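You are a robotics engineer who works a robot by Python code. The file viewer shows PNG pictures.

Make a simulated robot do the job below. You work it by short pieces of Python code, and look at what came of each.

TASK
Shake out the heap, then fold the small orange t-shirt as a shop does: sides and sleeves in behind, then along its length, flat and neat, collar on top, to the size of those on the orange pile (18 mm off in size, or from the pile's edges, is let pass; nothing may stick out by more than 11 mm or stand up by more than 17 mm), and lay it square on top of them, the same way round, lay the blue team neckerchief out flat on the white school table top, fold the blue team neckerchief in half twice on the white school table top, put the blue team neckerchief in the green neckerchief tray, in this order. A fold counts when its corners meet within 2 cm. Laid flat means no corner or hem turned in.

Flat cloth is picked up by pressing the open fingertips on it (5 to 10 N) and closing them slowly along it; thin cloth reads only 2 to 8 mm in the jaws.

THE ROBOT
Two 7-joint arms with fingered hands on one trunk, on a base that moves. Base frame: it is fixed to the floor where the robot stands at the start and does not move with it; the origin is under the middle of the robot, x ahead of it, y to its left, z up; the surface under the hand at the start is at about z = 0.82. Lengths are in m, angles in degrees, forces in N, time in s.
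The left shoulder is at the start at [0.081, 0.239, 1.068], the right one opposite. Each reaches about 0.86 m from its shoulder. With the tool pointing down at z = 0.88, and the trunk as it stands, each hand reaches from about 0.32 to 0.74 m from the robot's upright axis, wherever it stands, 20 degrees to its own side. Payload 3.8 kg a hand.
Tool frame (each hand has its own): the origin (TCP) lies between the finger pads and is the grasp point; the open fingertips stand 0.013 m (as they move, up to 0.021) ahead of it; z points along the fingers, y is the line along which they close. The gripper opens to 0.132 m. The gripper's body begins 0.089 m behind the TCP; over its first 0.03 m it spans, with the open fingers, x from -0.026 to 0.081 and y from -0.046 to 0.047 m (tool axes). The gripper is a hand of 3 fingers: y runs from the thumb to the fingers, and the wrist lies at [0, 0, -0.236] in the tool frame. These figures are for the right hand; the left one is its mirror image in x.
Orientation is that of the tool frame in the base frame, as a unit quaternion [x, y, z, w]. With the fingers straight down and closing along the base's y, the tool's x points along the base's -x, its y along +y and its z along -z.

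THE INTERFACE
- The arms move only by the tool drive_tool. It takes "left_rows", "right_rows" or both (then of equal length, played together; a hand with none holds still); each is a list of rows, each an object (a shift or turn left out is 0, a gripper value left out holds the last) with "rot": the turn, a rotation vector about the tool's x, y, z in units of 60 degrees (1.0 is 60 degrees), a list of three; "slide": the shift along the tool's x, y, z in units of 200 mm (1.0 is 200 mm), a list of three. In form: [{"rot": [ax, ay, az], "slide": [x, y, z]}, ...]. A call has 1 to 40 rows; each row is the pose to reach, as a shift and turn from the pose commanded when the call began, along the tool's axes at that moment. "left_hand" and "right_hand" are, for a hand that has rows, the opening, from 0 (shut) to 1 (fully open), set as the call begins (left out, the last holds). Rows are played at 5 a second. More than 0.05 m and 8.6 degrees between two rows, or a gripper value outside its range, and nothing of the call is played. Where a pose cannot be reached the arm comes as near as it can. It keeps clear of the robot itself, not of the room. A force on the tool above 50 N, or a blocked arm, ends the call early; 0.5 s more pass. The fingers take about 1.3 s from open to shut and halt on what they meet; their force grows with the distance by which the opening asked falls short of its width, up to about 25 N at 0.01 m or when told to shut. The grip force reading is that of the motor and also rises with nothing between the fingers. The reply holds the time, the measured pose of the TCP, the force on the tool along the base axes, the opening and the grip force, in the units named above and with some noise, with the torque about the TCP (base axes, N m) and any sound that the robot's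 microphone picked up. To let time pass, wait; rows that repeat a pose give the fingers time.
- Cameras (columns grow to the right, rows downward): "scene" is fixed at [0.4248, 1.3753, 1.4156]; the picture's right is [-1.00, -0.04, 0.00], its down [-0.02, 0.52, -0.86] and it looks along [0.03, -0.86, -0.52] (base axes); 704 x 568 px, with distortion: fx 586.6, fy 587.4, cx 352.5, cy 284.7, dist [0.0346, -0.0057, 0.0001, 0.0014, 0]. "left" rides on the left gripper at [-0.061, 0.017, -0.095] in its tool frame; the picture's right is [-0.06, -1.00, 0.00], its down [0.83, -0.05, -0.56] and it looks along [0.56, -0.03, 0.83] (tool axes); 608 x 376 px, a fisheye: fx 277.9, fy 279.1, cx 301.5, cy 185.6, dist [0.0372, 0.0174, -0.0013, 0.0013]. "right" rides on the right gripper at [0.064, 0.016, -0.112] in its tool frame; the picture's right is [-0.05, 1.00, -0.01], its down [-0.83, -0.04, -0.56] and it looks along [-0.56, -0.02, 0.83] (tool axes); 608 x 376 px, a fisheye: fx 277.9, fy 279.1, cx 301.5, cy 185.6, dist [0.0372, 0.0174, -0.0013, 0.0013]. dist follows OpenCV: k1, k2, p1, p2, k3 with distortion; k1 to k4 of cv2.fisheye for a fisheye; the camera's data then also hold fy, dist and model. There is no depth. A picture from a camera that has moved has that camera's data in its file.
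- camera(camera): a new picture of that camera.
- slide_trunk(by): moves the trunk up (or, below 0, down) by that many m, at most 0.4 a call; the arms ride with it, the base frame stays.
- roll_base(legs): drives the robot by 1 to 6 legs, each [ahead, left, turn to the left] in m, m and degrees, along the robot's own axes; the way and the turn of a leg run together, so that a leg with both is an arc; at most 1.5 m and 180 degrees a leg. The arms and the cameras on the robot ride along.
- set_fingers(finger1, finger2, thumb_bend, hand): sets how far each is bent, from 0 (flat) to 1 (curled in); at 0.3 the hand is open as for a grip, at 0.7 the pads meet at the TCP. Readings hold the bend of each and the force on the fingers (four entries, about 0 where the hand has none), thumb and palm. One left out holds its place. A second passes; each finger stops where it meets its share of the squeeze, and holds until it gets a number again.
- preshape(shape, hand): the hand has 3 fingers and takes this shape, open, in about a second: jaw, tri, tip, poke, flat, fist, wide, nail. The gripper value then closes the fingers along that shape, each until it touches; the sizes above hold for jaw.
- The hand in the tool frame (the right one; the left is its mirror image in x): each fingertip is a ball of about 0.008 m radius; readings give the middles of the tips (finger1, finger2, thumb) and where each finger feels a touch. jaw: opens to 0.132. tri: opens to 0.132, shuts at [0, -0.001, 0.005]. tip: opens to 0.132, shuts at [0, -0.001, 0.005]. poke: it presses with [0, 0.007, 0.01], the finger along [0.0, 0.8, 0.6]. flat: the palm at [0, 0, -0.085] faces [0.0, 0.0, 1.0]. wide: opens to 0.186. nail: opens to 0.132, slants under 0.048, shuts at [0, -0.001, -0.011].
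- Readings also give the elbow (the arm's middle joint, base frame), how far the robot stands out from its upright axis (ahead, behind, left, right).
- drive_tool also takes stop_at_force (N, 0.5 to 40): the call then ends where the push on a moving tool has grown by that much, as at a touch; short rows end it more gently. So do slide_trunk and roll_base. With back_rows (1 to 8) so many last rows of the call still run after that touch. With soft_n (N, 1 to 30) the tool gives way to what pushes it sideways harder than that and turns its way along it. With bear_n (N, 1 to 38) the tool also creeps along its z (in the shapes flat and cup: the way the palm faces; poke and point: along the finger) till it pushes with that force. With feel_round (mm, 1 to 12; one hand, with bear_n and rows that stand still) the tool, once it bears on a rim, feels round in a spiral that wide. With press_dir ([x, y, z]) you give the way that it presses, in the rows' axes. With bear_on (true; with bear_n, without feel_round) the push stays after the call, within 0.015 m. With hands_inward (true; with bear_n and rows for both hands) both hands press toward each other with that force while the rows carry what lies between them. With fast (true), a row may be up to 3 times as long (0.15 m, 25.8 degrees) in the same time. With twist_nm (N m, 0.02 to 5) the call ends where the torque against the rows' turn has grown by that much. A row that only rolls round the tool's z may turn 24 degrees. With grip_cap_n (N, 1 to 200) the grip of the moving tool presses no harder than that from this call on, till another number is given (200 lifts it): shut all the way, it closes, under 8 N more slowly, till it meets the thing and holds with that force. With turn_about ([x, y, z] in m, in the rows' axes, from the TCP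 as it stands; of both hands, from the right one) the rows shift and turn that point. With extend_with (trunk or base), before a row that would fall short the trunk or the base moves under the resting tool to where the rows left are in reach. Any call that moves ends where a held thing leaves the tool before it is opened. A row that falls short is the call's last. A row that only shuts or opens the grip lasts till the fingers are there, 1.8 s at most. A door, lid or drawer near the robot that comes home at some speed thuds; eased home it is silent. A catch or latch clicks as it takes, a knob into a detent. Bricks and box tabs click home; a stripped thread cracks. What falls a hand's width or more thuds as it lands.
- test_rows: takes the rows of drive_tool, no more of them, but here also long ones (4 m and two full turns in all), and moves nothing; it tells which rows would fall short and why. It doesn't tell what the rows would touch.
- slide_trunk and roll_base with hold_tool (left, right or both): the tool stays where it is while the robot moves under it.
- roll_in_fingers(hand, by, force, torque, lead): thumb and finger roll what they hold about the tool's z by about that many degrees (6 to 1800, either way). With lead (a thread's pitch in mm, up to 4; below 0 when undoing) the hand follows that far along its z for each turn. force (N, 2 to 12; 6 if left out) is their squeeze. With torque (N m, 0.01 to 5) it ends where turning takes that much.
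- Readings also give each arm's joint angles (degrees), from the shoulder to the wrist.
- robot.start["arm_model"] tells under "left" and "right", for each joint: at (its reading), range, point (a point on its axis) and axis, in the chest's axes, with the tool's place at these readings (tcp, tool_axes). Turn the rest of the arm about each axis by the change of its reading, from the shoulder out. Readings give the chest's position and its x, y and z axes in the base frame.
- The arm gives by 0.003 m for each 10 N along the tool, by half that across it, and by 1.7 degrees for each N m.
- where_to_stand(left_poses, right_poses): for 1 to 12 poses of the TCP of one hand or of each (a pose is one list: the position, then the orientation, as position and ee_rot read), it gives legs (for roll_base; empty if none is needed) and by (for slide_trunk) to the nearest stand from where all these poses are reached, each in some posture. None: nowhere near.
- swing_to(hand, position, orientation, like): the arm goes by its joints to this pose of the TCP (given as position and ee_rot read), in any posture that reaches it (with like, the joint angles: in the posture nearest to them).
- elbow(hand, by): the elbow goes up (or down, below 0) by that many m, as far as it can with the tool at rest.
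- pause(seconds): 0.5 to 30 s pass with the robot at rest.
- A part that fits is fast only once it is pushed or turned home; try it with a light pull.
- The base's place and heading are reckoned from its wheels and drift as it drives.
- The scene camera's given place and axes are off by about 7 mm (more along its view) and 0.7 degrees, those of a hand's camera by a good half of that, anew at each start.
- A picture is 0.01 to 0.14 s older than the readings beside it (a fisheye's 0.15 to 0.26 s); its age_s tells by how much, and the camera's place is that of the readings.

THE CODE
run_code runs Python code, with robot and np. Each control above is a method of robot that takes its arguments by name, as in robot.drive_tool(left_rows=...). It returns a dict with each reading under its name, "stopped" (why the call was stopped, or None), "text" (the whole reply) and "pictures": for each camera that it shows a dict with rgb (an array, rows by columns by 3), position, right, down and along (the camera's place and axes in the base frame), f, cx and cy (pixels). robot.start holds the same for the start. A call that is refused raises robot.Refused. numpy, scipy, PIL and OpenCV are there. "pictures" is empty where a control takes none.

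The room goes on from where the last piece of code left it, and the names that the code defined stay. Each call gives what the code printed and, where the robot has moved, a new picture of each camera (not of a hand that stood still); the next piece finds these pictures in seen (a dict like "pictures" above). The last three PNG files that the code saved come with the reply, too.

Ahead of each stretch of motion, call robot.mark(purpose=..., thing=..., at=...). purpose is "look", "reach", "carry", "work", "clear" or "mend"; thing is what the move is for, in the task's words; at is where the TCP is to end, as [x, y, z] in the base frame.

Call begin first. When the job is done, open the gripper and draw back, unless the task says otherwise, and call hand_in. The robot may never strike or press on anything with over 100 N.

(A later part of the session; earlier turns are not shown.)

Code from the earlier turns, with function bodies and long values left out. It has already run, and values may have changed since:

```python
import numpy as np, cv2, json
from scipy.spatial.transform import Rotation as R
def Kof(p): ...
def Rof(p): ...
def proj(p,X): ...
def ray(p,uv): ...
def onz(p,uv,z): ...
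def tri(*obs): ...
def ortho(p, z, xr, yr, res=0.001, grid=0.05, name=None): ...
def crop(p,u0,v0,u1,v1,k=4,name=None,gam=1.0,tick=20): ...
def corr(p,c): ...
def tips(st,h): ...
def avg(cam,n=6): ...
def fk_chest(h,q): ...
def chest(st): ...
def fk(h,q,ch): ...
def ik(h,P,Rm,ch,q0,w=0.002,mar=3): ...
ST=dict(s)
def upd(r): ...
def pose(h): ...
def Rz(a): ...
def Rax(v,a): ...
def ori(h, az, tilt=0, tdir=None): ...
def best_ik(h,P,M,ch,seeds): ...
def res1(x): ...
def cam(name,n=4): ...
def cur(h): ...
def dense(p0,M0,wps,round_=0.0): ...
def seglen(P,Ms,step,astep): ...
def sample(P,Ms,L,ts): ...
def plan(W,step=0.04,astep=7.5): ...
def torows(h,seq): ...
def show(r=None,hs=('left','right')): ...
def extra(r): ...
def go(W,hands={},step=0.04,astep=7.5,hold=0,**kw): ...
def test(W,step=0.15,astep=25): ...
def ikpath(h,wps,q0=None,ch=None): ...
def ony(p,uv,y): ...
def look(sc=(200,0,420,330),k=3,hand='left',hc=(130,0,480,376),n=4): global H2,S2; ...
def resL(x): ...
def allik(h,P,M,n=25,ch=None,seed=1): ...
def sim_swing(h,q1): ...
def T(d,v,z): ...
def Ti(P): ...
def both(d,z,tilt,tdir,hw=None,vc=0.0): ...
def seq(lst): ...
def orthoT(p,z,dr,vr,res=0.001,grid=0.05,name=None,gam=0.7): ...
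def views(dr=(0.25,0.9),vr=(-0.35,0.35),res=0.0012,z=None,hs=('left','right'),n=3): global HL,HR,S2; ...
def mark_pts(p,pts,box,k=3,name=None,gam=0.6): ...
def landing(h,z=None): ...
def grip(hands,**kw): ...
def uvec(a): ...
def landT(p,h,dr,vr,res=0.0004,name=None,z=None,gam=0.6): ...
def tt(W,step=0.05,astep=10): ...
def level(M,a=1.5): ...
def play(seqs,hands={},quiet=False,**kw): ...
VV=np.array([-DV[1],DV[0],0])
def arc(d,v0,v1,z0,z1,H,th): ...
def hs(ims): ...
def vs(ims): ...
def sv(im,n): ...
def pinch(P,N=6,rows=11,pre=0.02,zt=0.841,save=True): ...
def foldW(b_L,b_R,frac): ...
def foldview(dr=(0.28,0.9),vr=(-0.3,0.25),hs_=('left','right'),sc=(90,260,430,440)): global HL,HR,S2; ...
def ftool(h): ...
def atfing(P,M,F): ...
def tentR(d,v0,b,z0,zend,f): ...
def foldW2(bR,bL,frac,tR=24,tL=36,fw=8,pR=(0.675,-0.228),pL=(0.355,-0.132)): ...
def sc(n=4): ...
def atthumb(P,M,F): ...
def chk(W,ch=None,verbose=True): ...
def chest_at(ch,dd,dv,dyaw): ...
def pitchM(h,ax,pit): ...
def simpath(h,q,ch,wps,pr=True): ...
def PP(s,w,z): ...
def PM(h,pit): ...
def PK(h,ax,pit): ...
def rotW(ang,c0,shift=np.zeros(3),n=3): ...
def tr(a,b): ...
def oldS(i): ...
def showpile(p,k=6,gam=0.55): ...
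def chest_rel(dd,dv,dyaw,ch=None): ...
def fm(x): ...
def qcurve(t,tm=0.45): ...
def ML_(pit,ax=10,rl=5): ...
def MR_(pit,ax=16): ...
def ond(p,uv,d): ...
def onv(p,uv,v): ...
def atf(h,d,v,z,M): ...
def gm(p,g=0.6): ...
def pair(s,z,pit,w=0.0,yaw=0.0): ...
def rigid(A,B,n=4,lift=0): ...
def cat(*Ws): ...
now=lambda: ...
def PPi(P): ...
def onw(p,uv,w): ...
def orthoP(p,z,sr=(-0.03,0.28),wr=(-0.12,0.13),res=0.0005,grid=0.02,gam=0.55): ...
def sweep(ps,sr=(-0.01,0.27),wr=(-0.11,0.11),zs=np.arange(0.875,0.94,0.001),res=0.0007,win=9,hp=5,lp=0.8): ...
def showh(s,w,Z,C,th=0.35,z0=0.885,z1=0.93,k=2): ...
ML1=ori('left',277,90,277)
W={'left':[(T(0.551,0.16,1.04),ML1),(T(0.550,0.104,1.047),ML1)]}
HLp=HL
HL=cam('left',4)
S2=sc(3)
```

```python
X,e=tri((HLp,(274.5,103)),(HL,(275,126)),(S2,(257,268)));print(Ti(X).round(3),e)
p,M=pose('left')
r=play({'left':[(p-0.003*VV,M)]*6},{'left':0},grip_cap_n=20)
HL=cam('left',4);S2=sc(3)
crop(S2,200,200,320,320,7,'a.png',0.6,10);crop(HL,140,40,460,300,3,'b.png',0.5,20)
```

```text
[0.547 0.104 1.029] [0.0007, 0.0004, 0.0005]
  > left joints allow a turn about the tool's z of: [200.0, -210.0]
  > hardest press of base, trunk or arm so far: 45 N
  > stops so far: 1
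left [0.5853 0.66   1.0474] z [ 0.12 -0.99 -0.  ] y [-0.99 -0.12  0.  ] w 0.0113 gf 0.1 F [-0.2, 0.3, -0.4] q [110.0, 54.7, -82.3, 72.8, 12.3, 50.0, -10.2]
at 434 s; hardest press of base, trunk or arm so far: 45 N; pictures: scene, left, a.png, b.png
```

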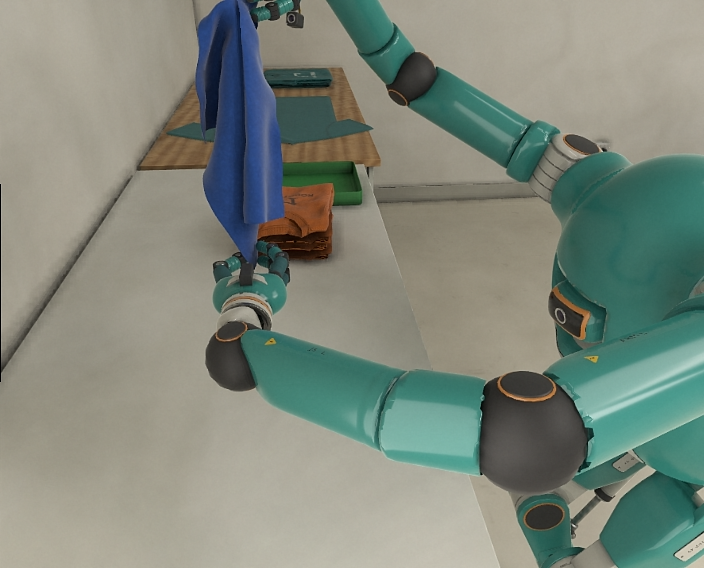

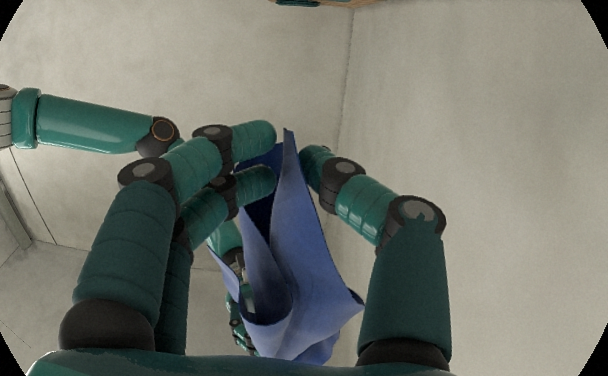

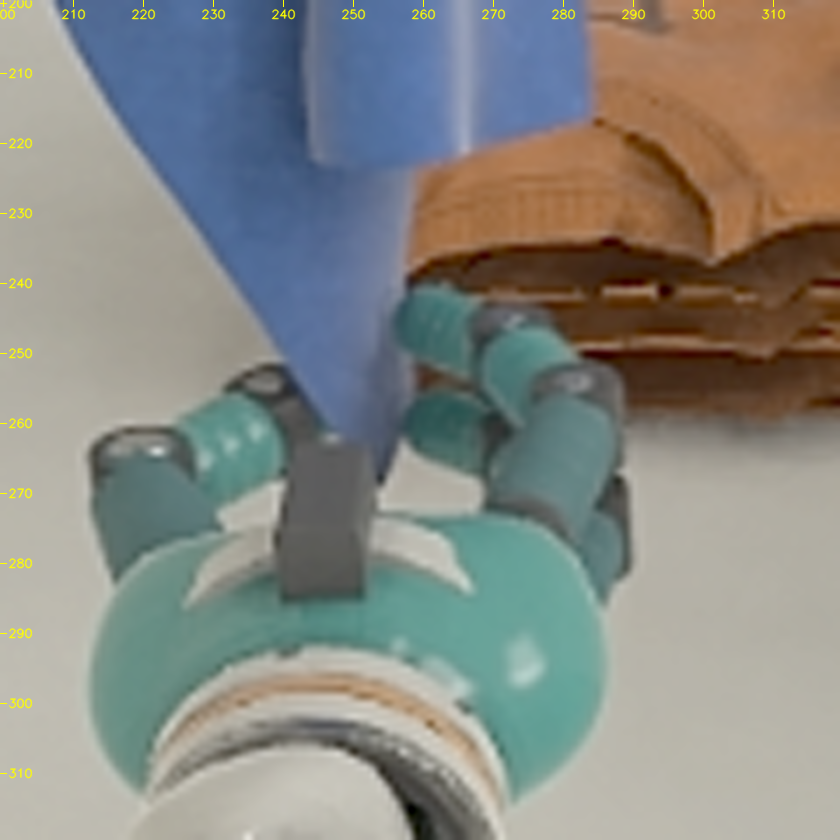

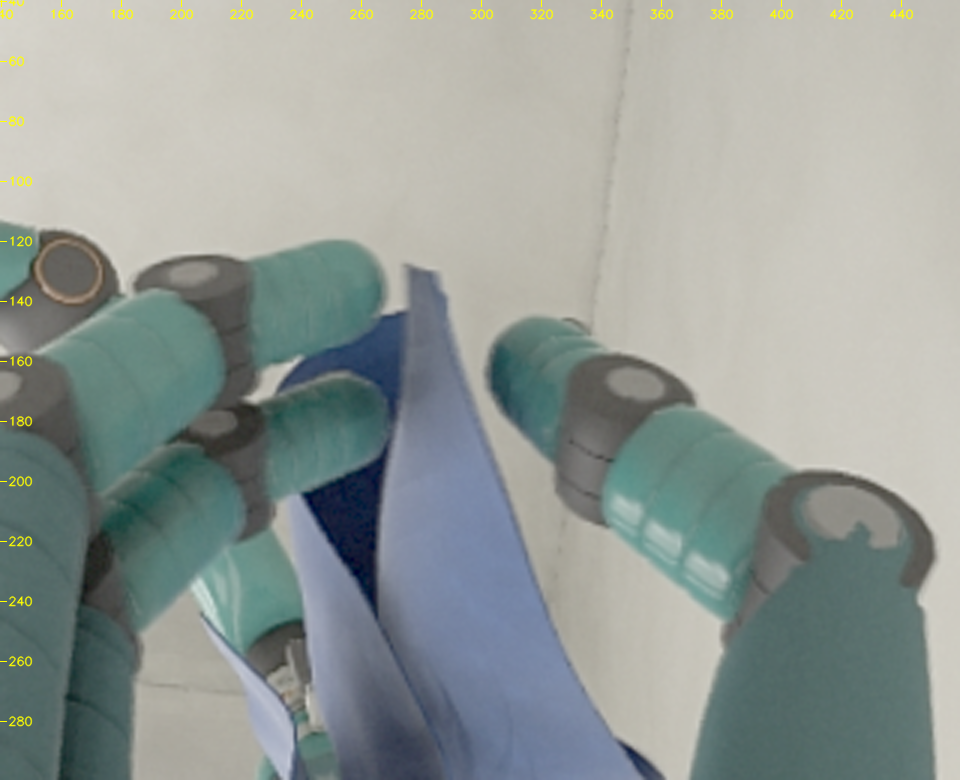

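```python
r=grip({'left':0},grip_cap_n=20)
Ha=cam('left',3)
W={'left':[(T(0.55,0.17,1.10),ori('left',277,70,277)),(T(0.53,0.24,1.22),Rax(VV,-22)@ori('left',277,30,277)),(T(0.52,0.25,1.34),PK('left',7,45))],
   'right':[(T(0.53,0.03,1.33),ori('right',78,68,75)),(T(0.53,0.01,1.27),ori('right',82,60,78)),(T(0.53,0.02,1.18),ori('right',85,55,80))]}
robot.mark(purpose='work',thing='blue team neckerchief',at=[float(x) for x in T(0.52,0.25,1.34)])
print([round(float(np.linalg.norm(a[0]-b[0])),3) for a,b in zip(W['left'],W['right'])])
if ST['left_finger_force']>10 and chk(W): r=go(W,step=0.03,astep=6)
HL=cam('left',3);S2=sc(3);HR=cam('right',3)
crop(Ha,140,40,460,300,3,'b.png',0.5,20);crop(S2,130,0,450,380,3,'a.png',0.6,20)
```

```text
> left joints allow a turn about the tool's z of: [200.0, -210.0]
  > hardest press of base, trunk or arm so far: 45 N
  > stops so far: 1
left [0.5853 0.66   1.0474] z [ 0.12 -0.99 -0.  ] y [-0.99 -0.12  0.  ] w 0.0 gf 19.8 F [-0.2, 0.4, -0.5] q [110.0, 54.7, -82.3, 72.8, 12.2, 50.0, -10.2]
[0.27, 0.235, 0.28]
left ok margins [  3.  77.  35.  65.  80.  23. 125.] q4max 73 |q6|min 53 elbow zmin 1.132 err 0.0 end [167.  54. -88.  67. -84.  92.  47.]
right ok margins [ 41.  75. 101.  63.  40.  36.  50.] q4max 81 |q6|min 72 elbow zmin 1.150 err 0.0 end [ 114.   72.  -46.   81.  123.  -74. -122.]
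  > left joints allow a turn about the tool's z of: [210.0, -120.0]
  > right joints allow a turn about the tool's z of: [310.0, -50.0]
  > hardest press of base, trunk or arm so far: 45 N
  > stops so far: 1
left [0.5383 0.8039 1.3407] z [ 0.7   0.09 -0.71] y [-0.7  -0.09 -0.71] w 0.0 gf 20.1 F [-0.4, 0.0, -0.5] q [166.3, 53.7, -86.3, 67.4, -84.7, 92.8, 46.9]
right [0.5766 0.5765 1.1793] z [ 0.14  0.81 -0.57] y [-0.99  0.12 -0.07] w 0.0046 gf 19.3 F [0.3, 0.2, -1.5] q [115.6, 72.4, -47.7, 81.3, 124.4, -73.5, -122.6]
at 441 s; hardest press of base, trunk or arm so far: 45 N; pictures: scene, right, left, b.png, a.png
```

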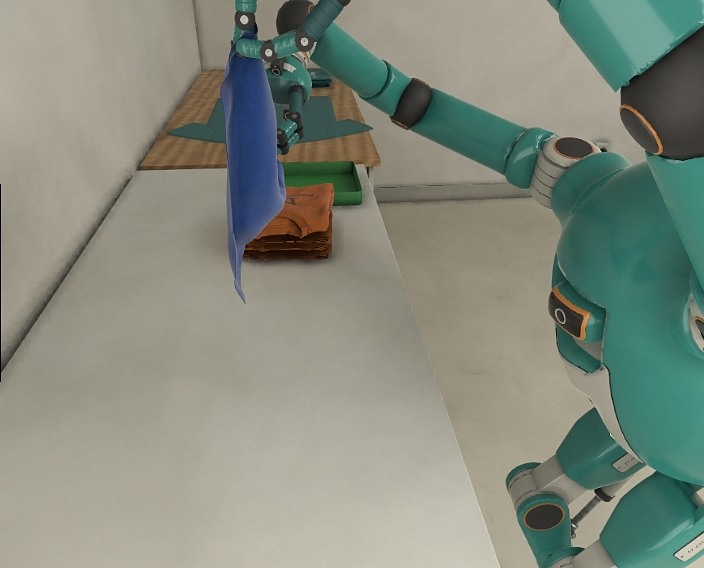

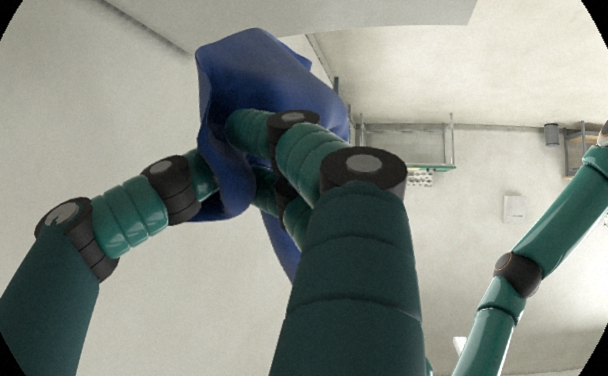

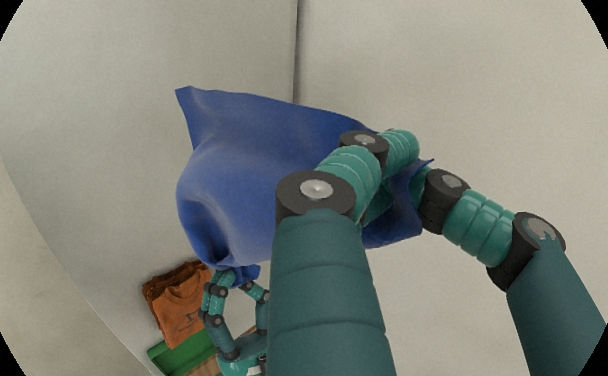

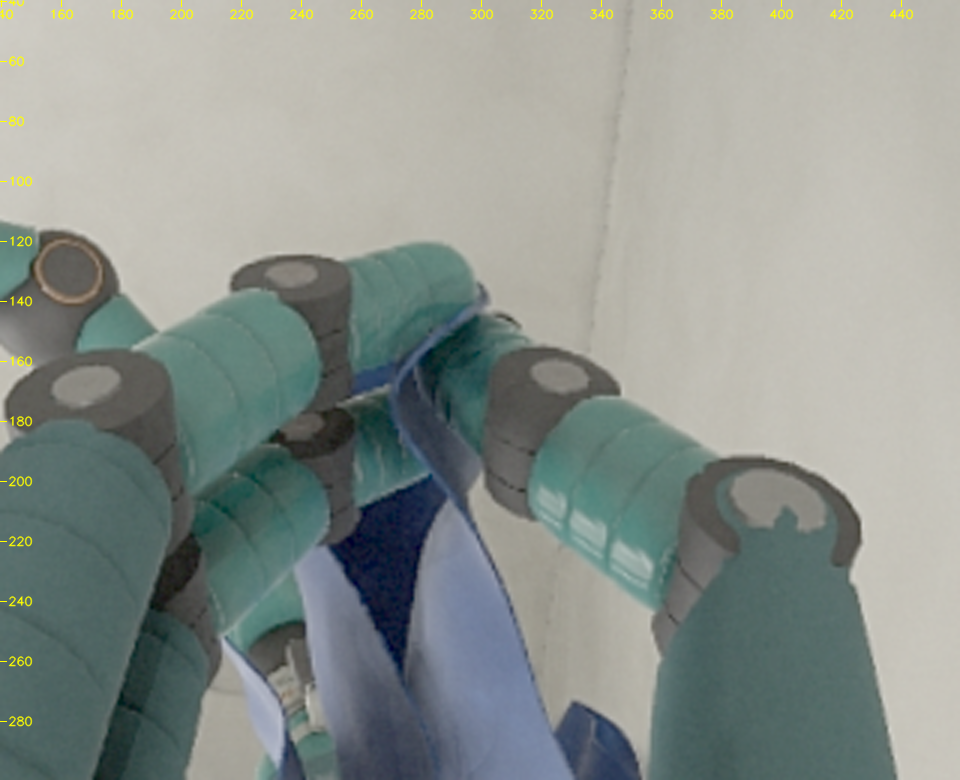

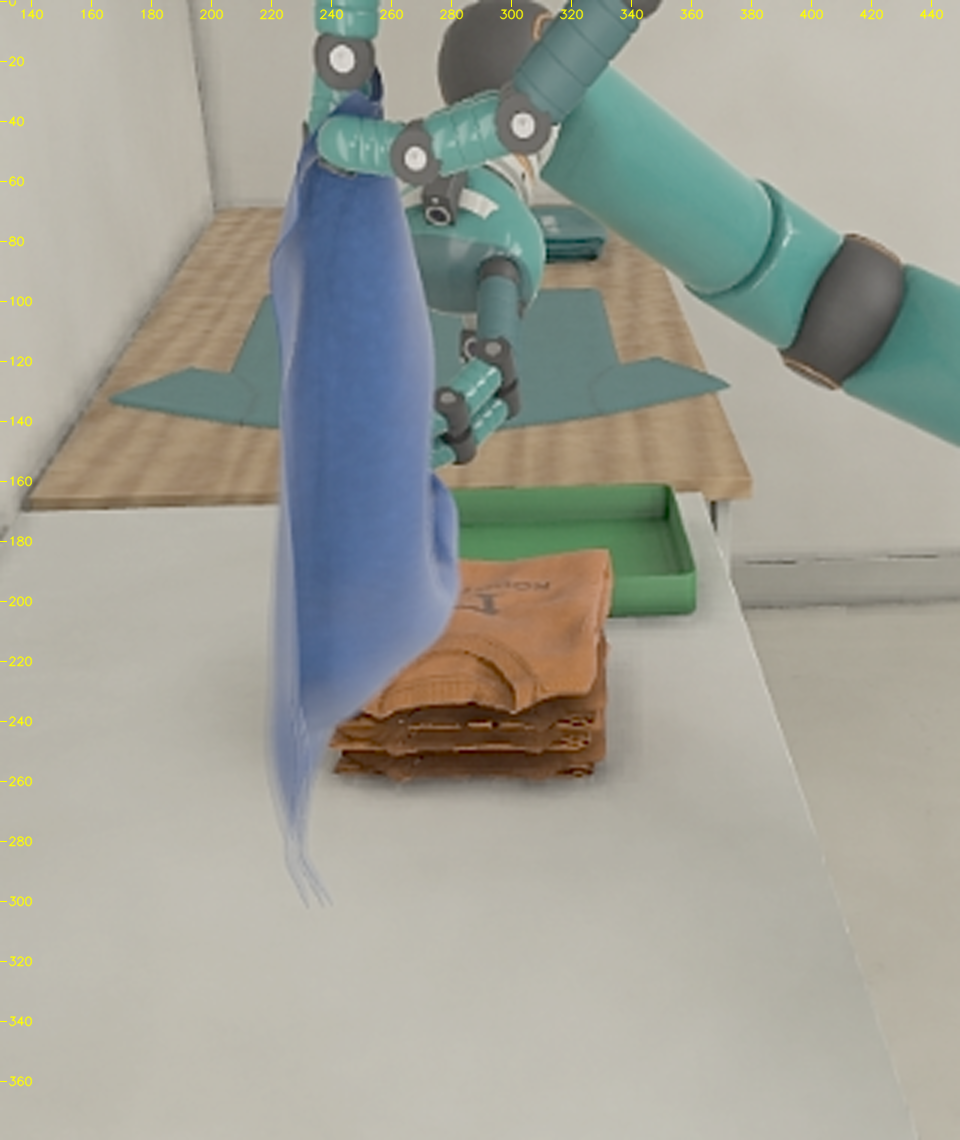

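```python
now()
```

```text
at 441 s; hardest press of base, trunk or arm so far: 45 N; pictures: none, as the robot has not moved
```

```python
S2=sc(3);HL=cam('left',2);HR=cam('right',2)
crop(S2,100,0,520,420,2,'a.png',0.7)
sv(hs([crop(HL,0,0,608,376,1,None,0.6,40),crop(HR,0,0,608,376,1,None,0.6,40)]),'b.png')
for h in ('left','right'):
    print(h,Ti(pose(h)[0]).round(3),pose(h)[1].round(2).tolist(),np.round(ST[h+'_joint angles']))
print(ST.keys())
```

```text
left [0.52  0.25  1.341] [[0.12, -0.7, 0.7], [-0.99, -0.09, 0.09], [0.0, -0.71, -0.71]] [166.  54. -86.  67. -85.  93.  47.]
right [0.53  0.02  1.179] [[-0.01, -0.99, 0.14], [-0.58, 0.12, 0.81], [-0.82, -0.07, -0.57]] [ 116.   72.  -48.   81.  124.  -74. -123.]
dict_keys(['stopped', 'text', 't', 'left_position', 'left_ee_rot', 'left_ft_force', 'left_moment', 'left_gripper_width', 'left_finger_force', 'left_shape', 'left_bend', 'left_finger forces', 'left_fingertips', 'left_joint angles', 'left_elbow', 'right_position', 'right_ee_rot', 'right_ft_force', 'right_moment', 'right_gripper_width', 'right_finger_force', 'right_shape', 'right_bend', 'right_finger forces', 'right_fingertips', 'right_joint angles', 'right_elbow', 'trunk travel left (down, up)', 'robot x, y, heading', 'stands out', 'chest position', 'chest axes', 'pictures', 'arm_model', "right joints allow a turn about the tool's z of", 'left_mean force', 'right_mean force', "left joints allow a turn about the tool's z of", 'stopped in row 6 (right hand)', 'left hand out of reach, approached as far as the arm can', 'stopped in row 3 (right hand)', 'right hand out of reach, approached as far as the arm can', 'the left forearm leant on something, up to 70 N', 'hardest press of base, trunk or arm so far', 'stops so far', 'stopped in row 10 (left hand)', 'stopped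 in row 7 (left hand)', 'stopped in row 4 (right hand)', 'taken', 'left_touch', 'stopped in row 4 (left hand)', 'stopped in row 5 (right hand)', 'right_touch'])
at 442 s; hardest press of base, trunk or arm so far: 45 N; pictures: a.png, b.png
```

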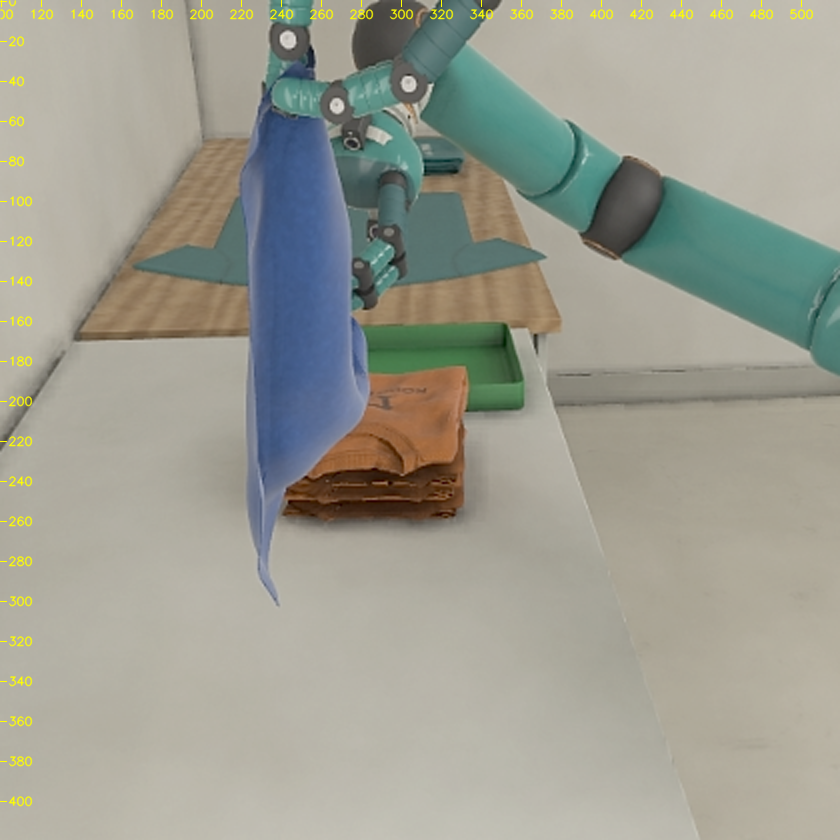

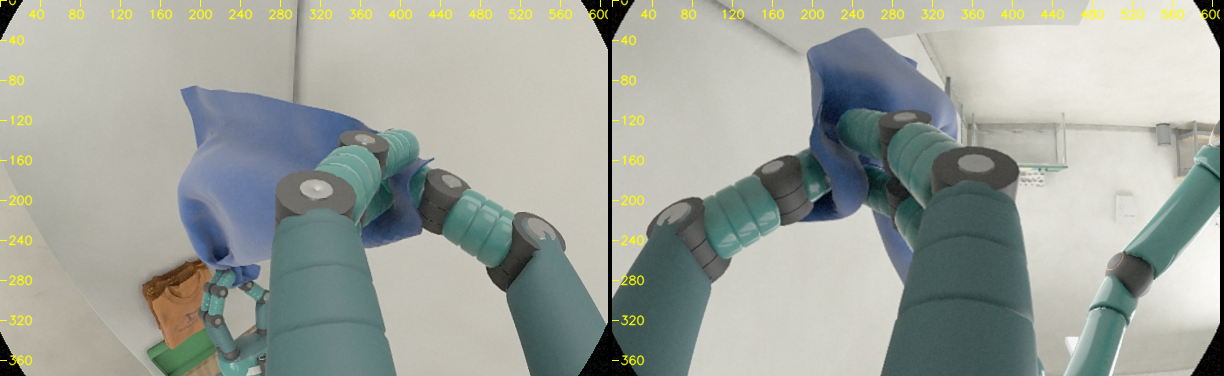

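```python
X,e=tri((S2,(238.5,302.5)),(HL,(181,88)));print(Ti(X),e)
print(np.linalg.norm(X-pose('left')[0]))
sv(hs([crop(HL,140,40,480,300,2,None,0.6),crop(HR,140,10,400,270,2,None,0.6)]),'b.png')
print([Ti(t).round(3) for t in tips(ST,'left')],[Ti(t).round(3) for t in tips(ST,'right')])
print(robot.start['arm_model']['left']['range'])
```

```text
[0.5597 0.2214 1.0443] [0.0022, 0.0022]
0.3004177998297971
[array([0.525, 0.263, 1.339]), array([0.523, 0.239, 1.335]), array([0.527, 0.251, 1.342])] [array([0.523, 0.018, 1.167]), array([0.525, 0.031, 1.187]), array([0.538, 0.019, 1.179])]
[[-66.0, 170.0], [-23.0, 147.0], [-147.0, 147.0], [2.0, 144.0], [-164.0, 164.0], [-115.0, 115.0], [-172.0, 172.0]]
at 442 s; hardest press of base, trunk or arm so far: 45 N; pictures: b.png
```

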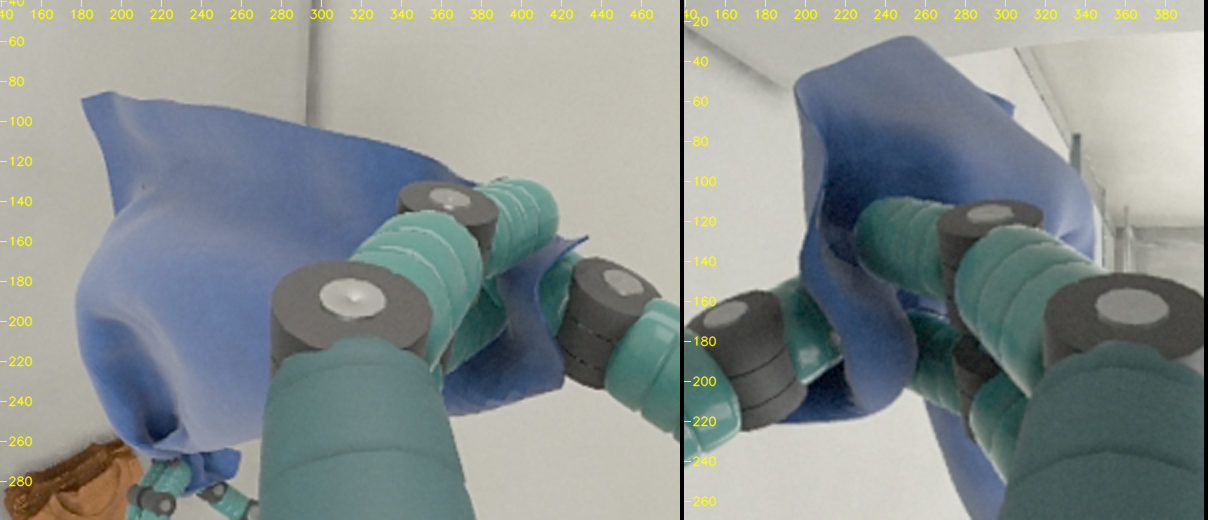

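```python
Mr=ori('right',97,80,97)
W={'right':[(pose('right')[0],pose('right')[1]),(T(0.53,0.0,1.17),ori('right',87,58,83)),(T(0.53,0.02,1.08),Mr)]}
print(chk(W))
print(chk({'right':[(T(0.53,0.02,1.08),Mr),(T(0.53,0.22,1.05),ori('right',97,90,97))]}))
```

```text
right ok margins [ 62.  73. 103.  62.  17.  43.  18.] q4max 82 |q6|min 67 elbow zmin 1.030 err 0.0 end [  85.   66.  -33.   78.  147.  -68. -154.]
True
right BAD margins [ 66.  66. 105.  61.  18.  47.  17.] q4max 83 |q6|min 45 elbow zmin 0.974 err 0.0 end [  88.   43.  -40.   80.  138.  -45. -155.]
False
at 442 s; hardest press of base, trunk or arm so far: 45 N; pictures: scene
```

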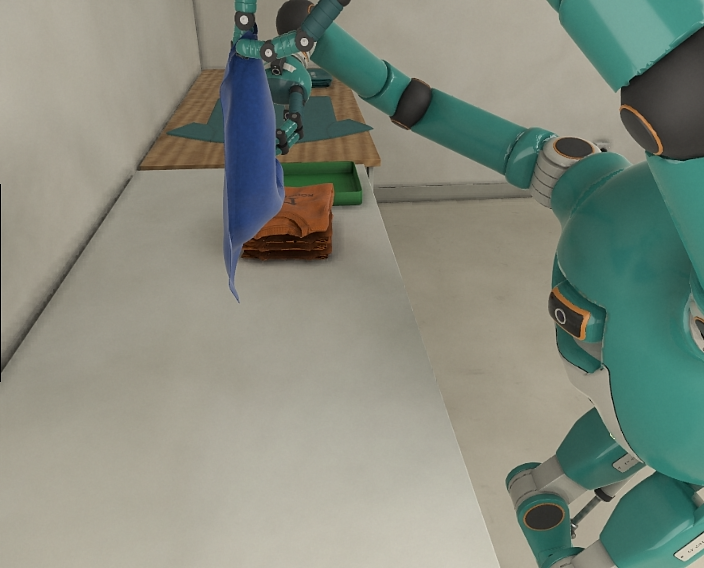

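```python
robot.mark(purpose='clear',thing='blue team neckerchief',at=T(0.53,0.02,1.12).tolist())
r=play({'right':[pose('right')]*3},{'right':0.06},grip_cap_n=200)
W={'right':[(T(0.53,0.0,1.165),ori('right',89,62,85)),(T(0.53,0.02,1.12),ori('right',97,75,97))]}
r=go(W,step=0.03)
upd(robot.pause(seconds=2))
S2=sc(3);HL=cam('left',2);HR=cam('right',2)
crop(S2,100,0,520,420,2,'a.png',0.7)
sv(hs([crop(HL,0,0,608,376,1,None,0.6,40),crop(HR,0,0,608,376,1,None,0.6,40)]),'b.png')
print(ST['left_gripper_width'],ST['left_finger_force'])
```

```text
> right joints allow a turn about the tool's z of: [310.0, -50.0]
  > hardest press of base, trunk or arm so far: 45 N
  > stops so far: 1
right [0.5762 0.5766 1.1797] z [ 0.14  0.81 -0.57] y [-0.99  0.12 -0.07] w 0.0601 gf 0.0 F [0.2, -0.3, -2.1] q [115.6, 72.4, -47.7, 81.3, 124.4, -73.6, -122.6]
  > right joints allow a turn about the tool's z of: [330.0, -30.0]
  > hardest press of base, trunk or arm so far: 45 N
  > stops so far: 1
right [0.5766 0.576  1.1198] z [-0.12  0.96 -0.25] y [-0.99 -0.12  0.  ] w 0.0601 gf 0.0 F [0.4, -1.3, -2.1] q [92.8, 65.9, -33.1, 75.8, 141.5, -72.6, -146.5]
0.0 20.0
at 447 s; hardest press of base, trunk or arm so far: 45 N; pictures: scene, right, a.png, b.png
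```

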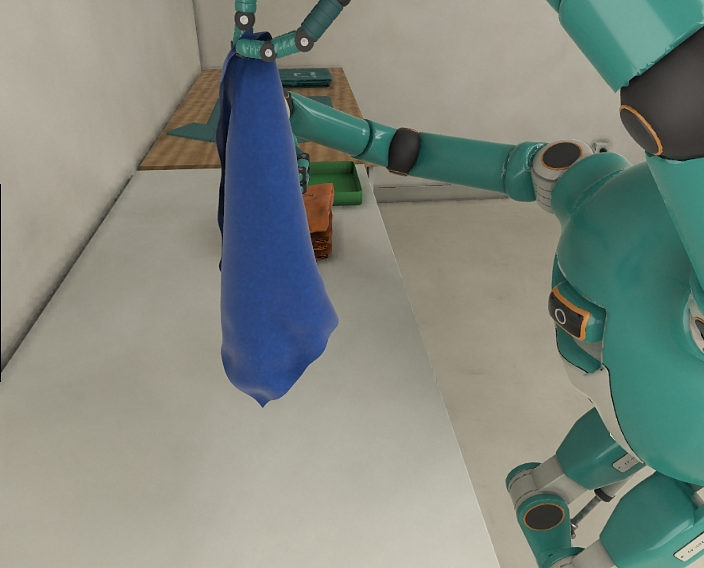

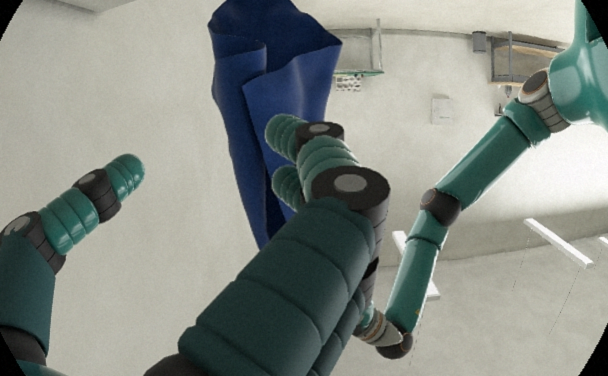

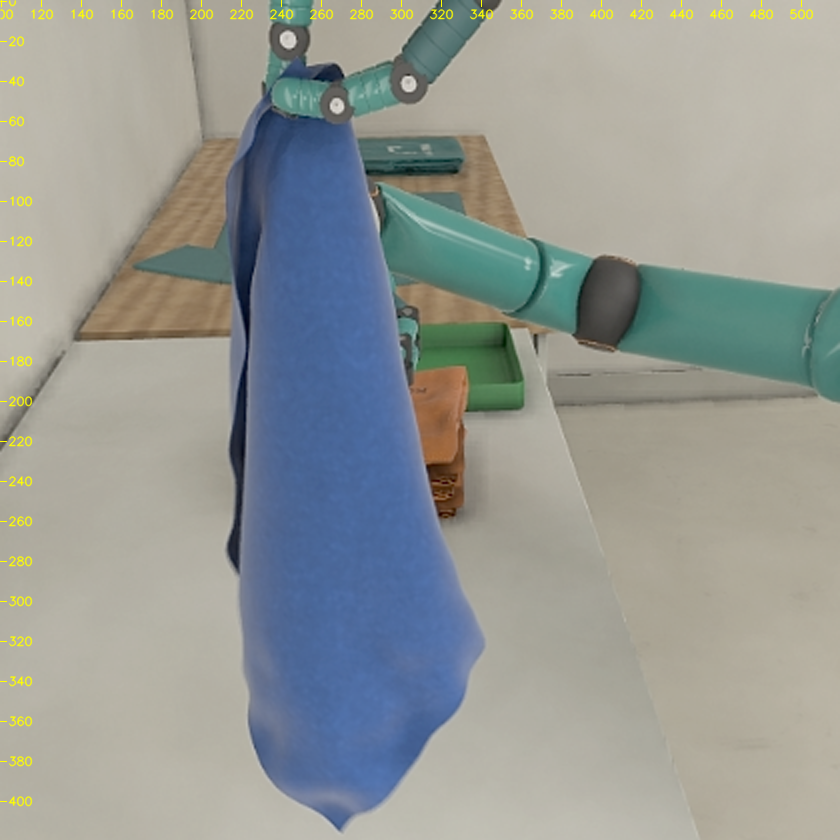

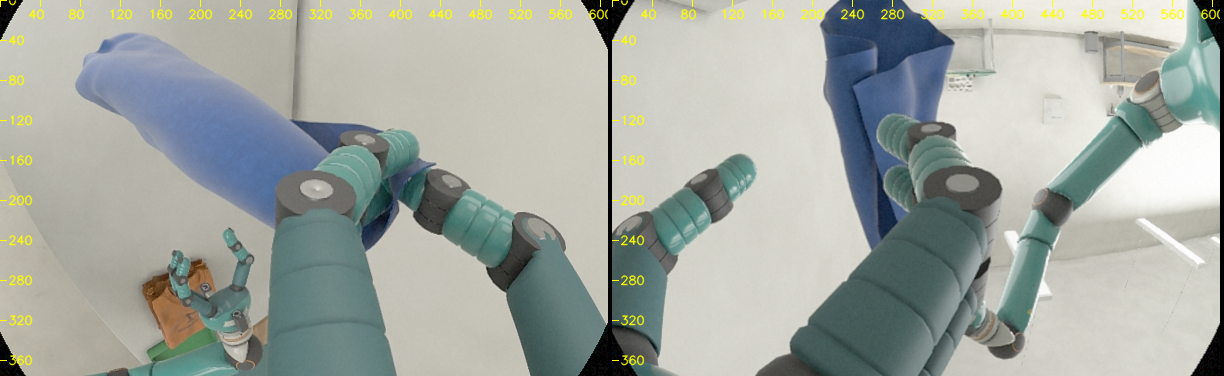

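```python
upd(robot.pause(seconds=6))
ims=[];ims2=[]
for i in range(4):
    HR=cam('right',1);S2=sc(1)
    ims.append(crop(HR,190,0,360,200,2,None,0.5));ims2.append(crop(S2,190,220,360,430,2,None,0.6))
sv(vs([hs(ims),hs(ims2)]),'a.png')
HR=cam('right',3)
crop(HR,190,0,360,220,5,'b.png',0.5)
```

```text
at 458 s; hardest press of base, trunk or arm so far: 45 N; pictures: scene, a.png, b.png
```

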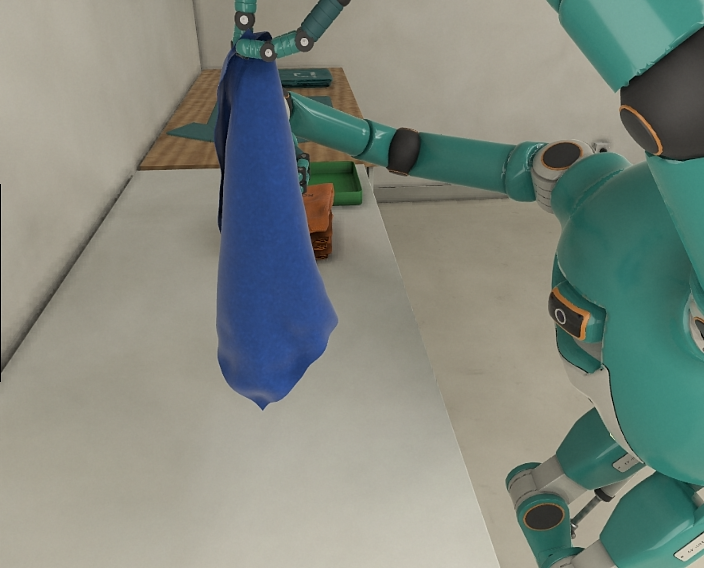

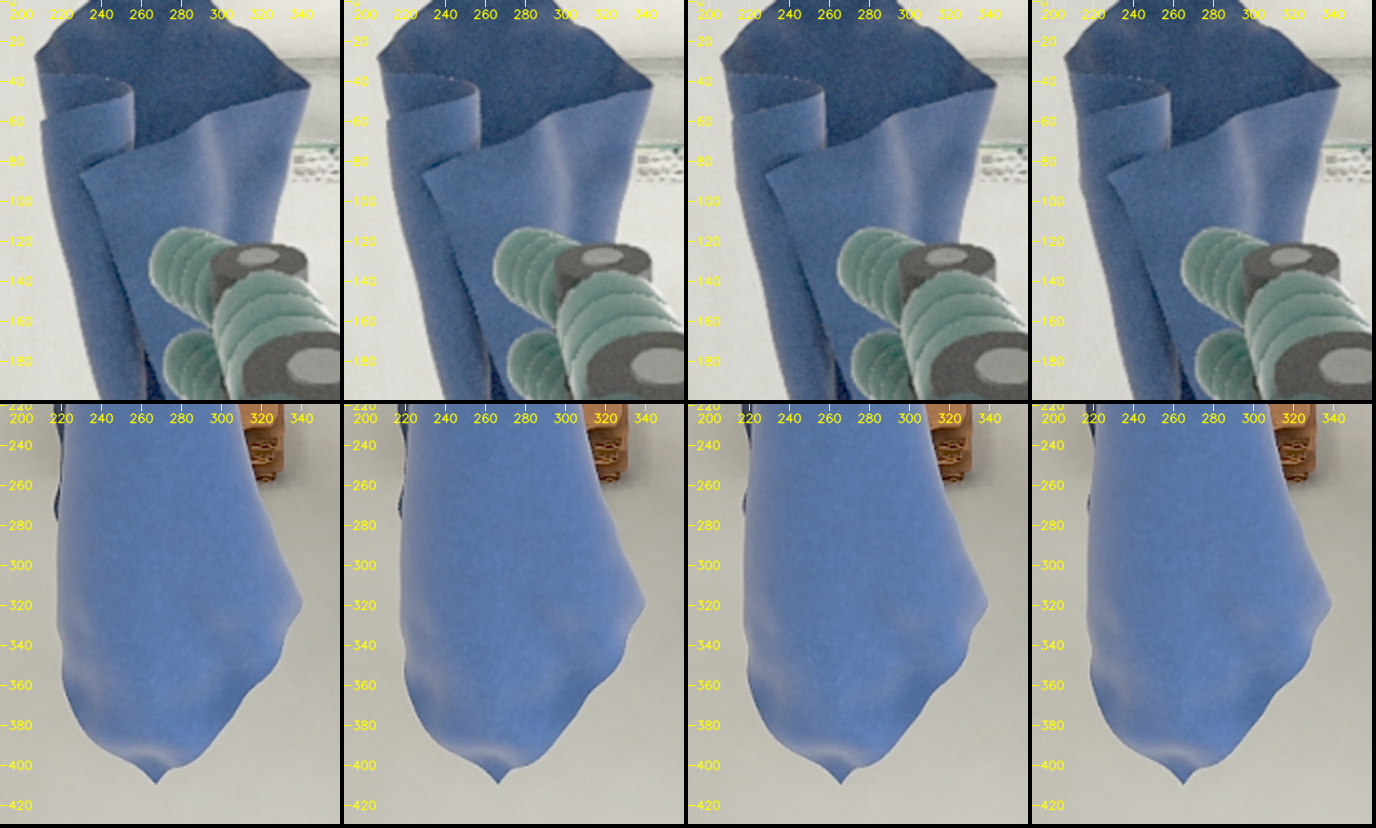

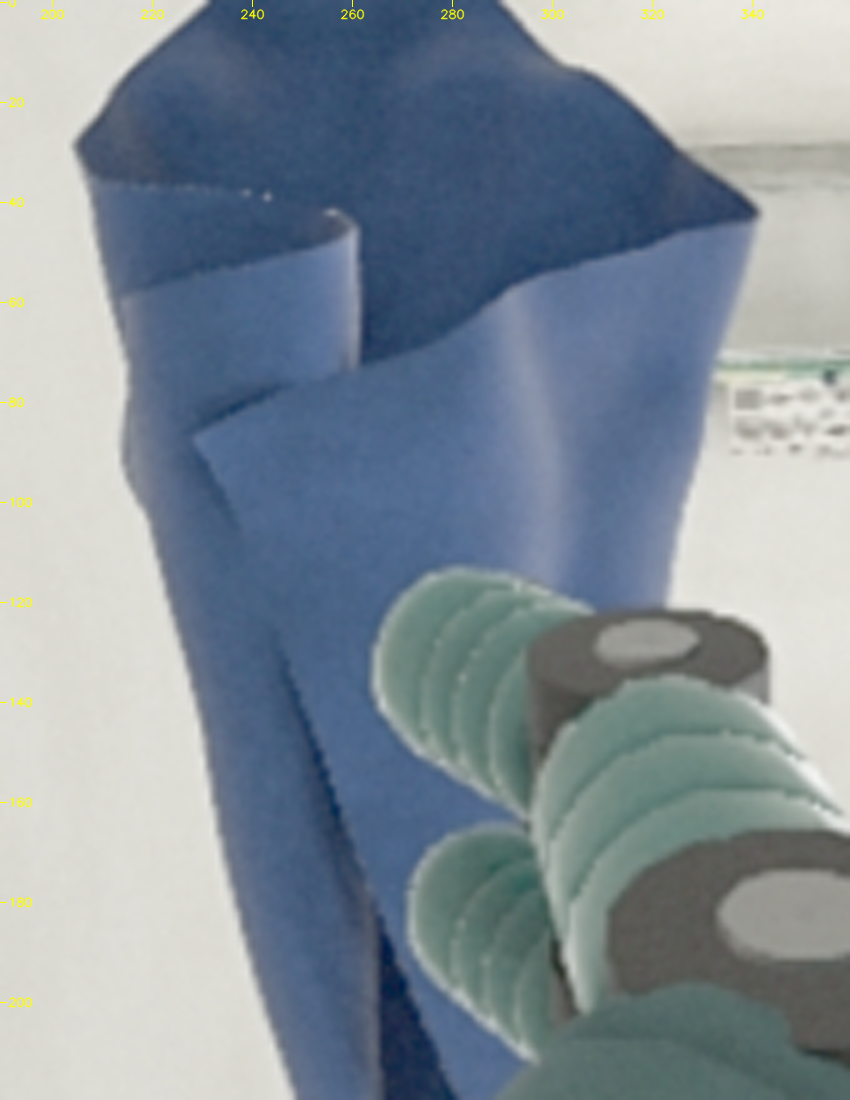

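```python
for z in (1.34,1.38):
  for ax in (-63,-83):
    W={'left':[(T(0.52,0.25,1.34+(z-1.34)*f),PK('left',7+(ax-7)*f,45)) for f in (0.33,0.66,1)]}
    print(z,ax,chk(W))
for z in (1.06,1.10):
  for tl in (90,80):
    print(z,tl,chk({'right':[(T(0.50,0.10,z),ori('right',97,tl,97)),(T(0.48,0.24,z),ori('right',97,tl,97))]}))
```

```text
left ok margins [  6.  72.  64.  27.  83.  12. 134.] q4max 69 |q6|min 86 elbow zmin 1.290 err 0.0 end [153.  49. -66.  29. -57. 103. -36.]
1.34 -63 True
left BAD margins [  6.  65.  64.   9.  83.   3. 113.] q4max 69 |q6|min 86 elbow zmin 1.290 err 17.2 end [155.  43. -80.  11. -39. 112. -59.]
['left hand would fall short: row 8, 9 (row 8: the arm is stretched; short by 0.002 m and 5.0 degrees; no clear posture reaches the last pose from here; it does with the base 0.2 m ahead and 0.0 to the left; it does with the tool turned by [3.0, -21.0, 21.0] degrees about the base axes; with extend_with the robot looks for a place from which the rows are in reach)']
1.34 -83 False
left BAD margins [  5.  65.  64.   9.  83.   8. 129.] q4max 67 |q6|min 88 elbow zmin 1.310 err 9.1 end [160.  42. -73.  11. -55. 107. -43.]
['left hand would fall short: row 7 (row 7: the arm is stretched; short by 0.005 m and 8.0 degrees; the last pose is in reach with the trunk moved by 0.05 m; with extend_with the robot looks for a place from which the rows are in reach)']
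1.38 -63 False
left BAD margins [  6.  65.  64.   9.  83.   5. 115.] q4max 67 |q6|min 88 elbow zmin 1.305 err 29.4 end [158.  43. -82.  11. -38. 110. -57.]
['left hand would fall short: row 7, 8, 9 (row 7: the arm is stretched; short by 0.003 m and 6.0 degrees; no clear posture reaches the last pose from here; it does with the base 0.2 m ahead and 0.0 to the left; it does with the tool turned by [-19.0, -17.0, 15.0] degrees about the base axes; with extend_with the robot looks for a place from which the rows are in reach)']
1.38 -83 False
right BAD margins [ 83.  69. 105.  50.  20.  50.  18.] q4max 94 |q6|min 35 elbow zmin 0.968 err 0.0 end [  87.   46.  -42.   94.  133.  -35. -146.]
1.06 90 False
right ok margins [ 75.  72. 100.  50.  23.  49.  25.] q4max 94 |q6|min 39 elbow zmin 1.007 err 0.0 end [  95.   49.  -47.   94.  127.  -39. -135.]
1.06 80 True
right ok margins [ 78.  70. 105.  50.  20.  52.  23.] q4max 94 |q6|min 35 elbow zmin 0.990 err 0.0 end [  92.   47.  -42.   94.  133.  -35. -142.]
1.1 90 True
right ok margins [ 71.  73. 101.  51.  23.  50.  27.] q4max 93 |q6|min 40 elbow zmin 1.029 err 0.0 end [  99.   50.  -46.   93.  127.  -40. -131.]
1.1 80 True
at 458 s; hardest press of base, trunk or arm so far: 45 N; pictures: scene
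```

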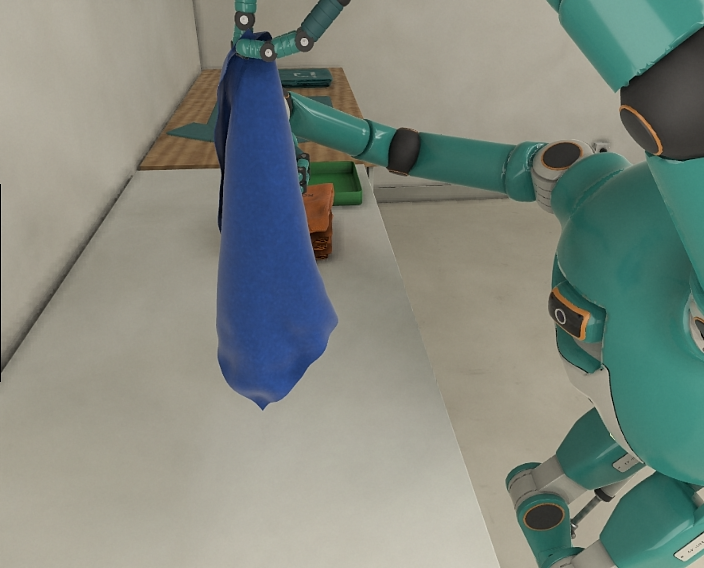

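```python
for (d,v,z,pit) in ((0.45,0.22,1.345,45),(0.44,0.2,1.345,50),(0.46,0.2,1.35,55)):
  for ax in (-73,-83):
    W={'left':[(T(0.52+(d-0.52)*f,0.25+(v-0.25)*f,1.34+(z-1.34)*f),PK('left',7+(ax-7)*f,45+(pit-45)*f)) for f in (0.33,0.66,1)]}
    print(d,v,z,pit,ax,chk(W))
for az in (97,112):
    print(az,chk({'right':[(T(0.46,0.06,1.08),ori('right',az,82,az)),(T(0.42,0.18,1.06),ori('right',az,82,az))]}))
```

```text
left ok margins [  5.  79.  64.  47.  83.  14. 133.] q4max 72 |q6|min 87 elbow zmin 1.286 err 0.0 end [151.  56. -62.  49. -50. 101. -29.]
0.45 0.22 1.345 45 -73 True
left ok margins [  5.  73.  64.  34.  83.   5. 131.] q4max 71 |q6|min 87 elbow zmin 1.287 err 0.0 end [152.  50. -61.  36. -48. 110. -41.]
0.45 0.22 1.345 45 -83 True
left ok margins [  5.  80.  64.  57.  82.  22. 131.] q4max 74 |q6|min 84 elbow zmin 1.274 err 0.0 end [148.  60. -59.  59. -47.  93. -24.]
0.44 0.2 1.345 50 -73 True
left ok margins [  5.  77.  64.  46.  82.  14. 131.] q4max 74 |q6|min 84 elbow zmin 1.275 err 0.0 end [148.  54. -58.  48. -45. 101. -35.]
0.44 0.2 1.345 50 -83 True
left ok margins [  5.  81.  64.  55.  82.  25. 131.] q4max 75 |q6|min 80 elbow zmin 1.265 err 0.0 end [146.  59. -58.  57. -47.  90. -27.]
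0.46 0.2 1.35 55 -73 True
left ok margins [  5.  76.  64.  41.  82.  15. 131.] q4max 74 |q6|min 81 elbow zmin 1.268 err 0.0 end [146.  53. -56.  43. -44. 100. -38.]
0.46 0.2 1.35 55 -83 True
right ok margins [ 84.  78. 105.  33.  20.  50.  25.] q4max 111 |q6|min 34 elbow zmin 1.009 err 0.0 end [  85.   62.  -42.  111.  130.  -34. -134.]
97 True
right ok margins [ 81.  75. 109.  48.  17.  41.  19.] q4max 96 |q6|min 56 elbow zmin 0.991 err 0.0 end [  86.   52.  -38.   96.  140.  -56. -148.]
112 True
at 458 s; hardest press of base, trunk or arm so far: 45 N; pictures: scene
```

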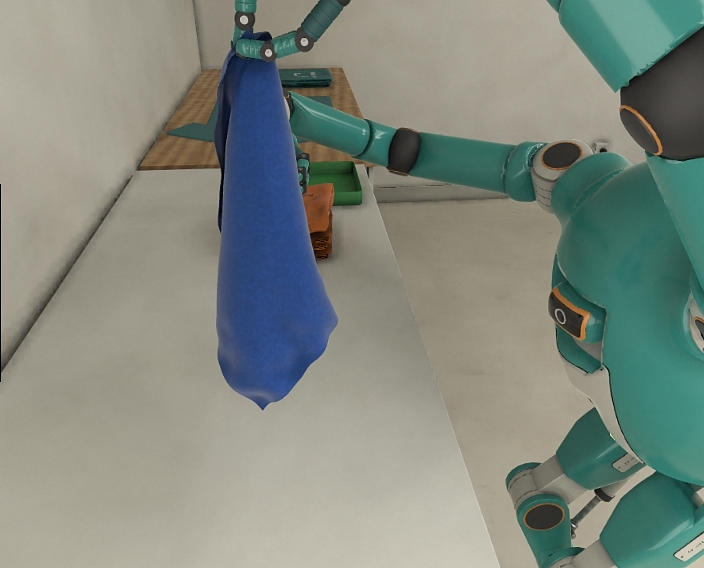

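```python
d,v,z,pit,ax=0.46,0.22,1.35,50,-77
fs=[0.5-0.5*np.cos(np.pi*k/20) for k in range(1,21)]
p0,M0=pose('right');M1=ori('right',97,83,97);p1=T(0.44,0.04,1.085)
rv=R.from_matrix(M1@M0.T).as_rotvec()
seq={'left':[(T(0.52+(d-0.52)*f,0.25+(v-0.25)*f,1.34+(z-1.34)*f),PK('left',7+(ax-7)*f,45+(pit-45)*f)) for f in fs],
     'right':[(p0+(p1-p0)*f,R.from_rotvec(rv*f).as_matrix()@M0) for f in fs]}
if chk({h:s[4::5] for h,s in seq.items()}):
    robot.mark(purpose='reach',thing='blue team neckerchief',at=p1.tolist())
    r=play(seq,{'right':0.045})
    upd(robot.pause(seconds=5))
    S2=sc(2);HR=cam('right',2);HL=cam('left',2)
    crop(HR,140,0,420,260,4,'b.png',0.5);crop(HL,0,0,608,376,2,'a.png',0.5,40)
```

```text
left ok margins [  5.  78.  64.  43.  82.  14. 132.] q4max 72 |q6|min 84 elbow zmin 1.278 err 0.0 end [149.  55. -59.  45. -47. 101. -34.]
right ok margins [ 80.  74. 115.  40.  16.  45.  23.] q4max 104 |q6|min 54 elbow zmin 1.015 err 0.0 end [  71.   73.  -23.  104.  148.  -54. -149.]
  > left joints allow a turn about the tool's z of: [140.0, -220.0]
  > right joints allow a turn about the tool's z of: [330.0, -50.0]
  > hardest press of base, trunk or arm so far: 45 N
  > stops so far: 1
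left [0.4824 0.7666 1.3507] z [ 0.17 -0.75 -0.64] y [-0.14  0.63 -0.77] w 0.0 gf 20.2 F [0.2, 0.2, -0.3] q [147.1, 54.4, -54.6, 44.7, -50.8, 102.3, -33.2]
right [0.4847 0.5858 1.0851] z [-0.12  0.99 -0.12] y [-0.99 -0.12 -0.  ] w 0.0447 gf 0.0 F [0.6, -2.1, -2.4] q [66.7, 65.1, -12.9, 103.7, 137.0, -59.0, -140.1]
at 467 s; hardest press of base, trunk or arm so far: 45 N; pictures: scene, right, left, b.png, a.png
```

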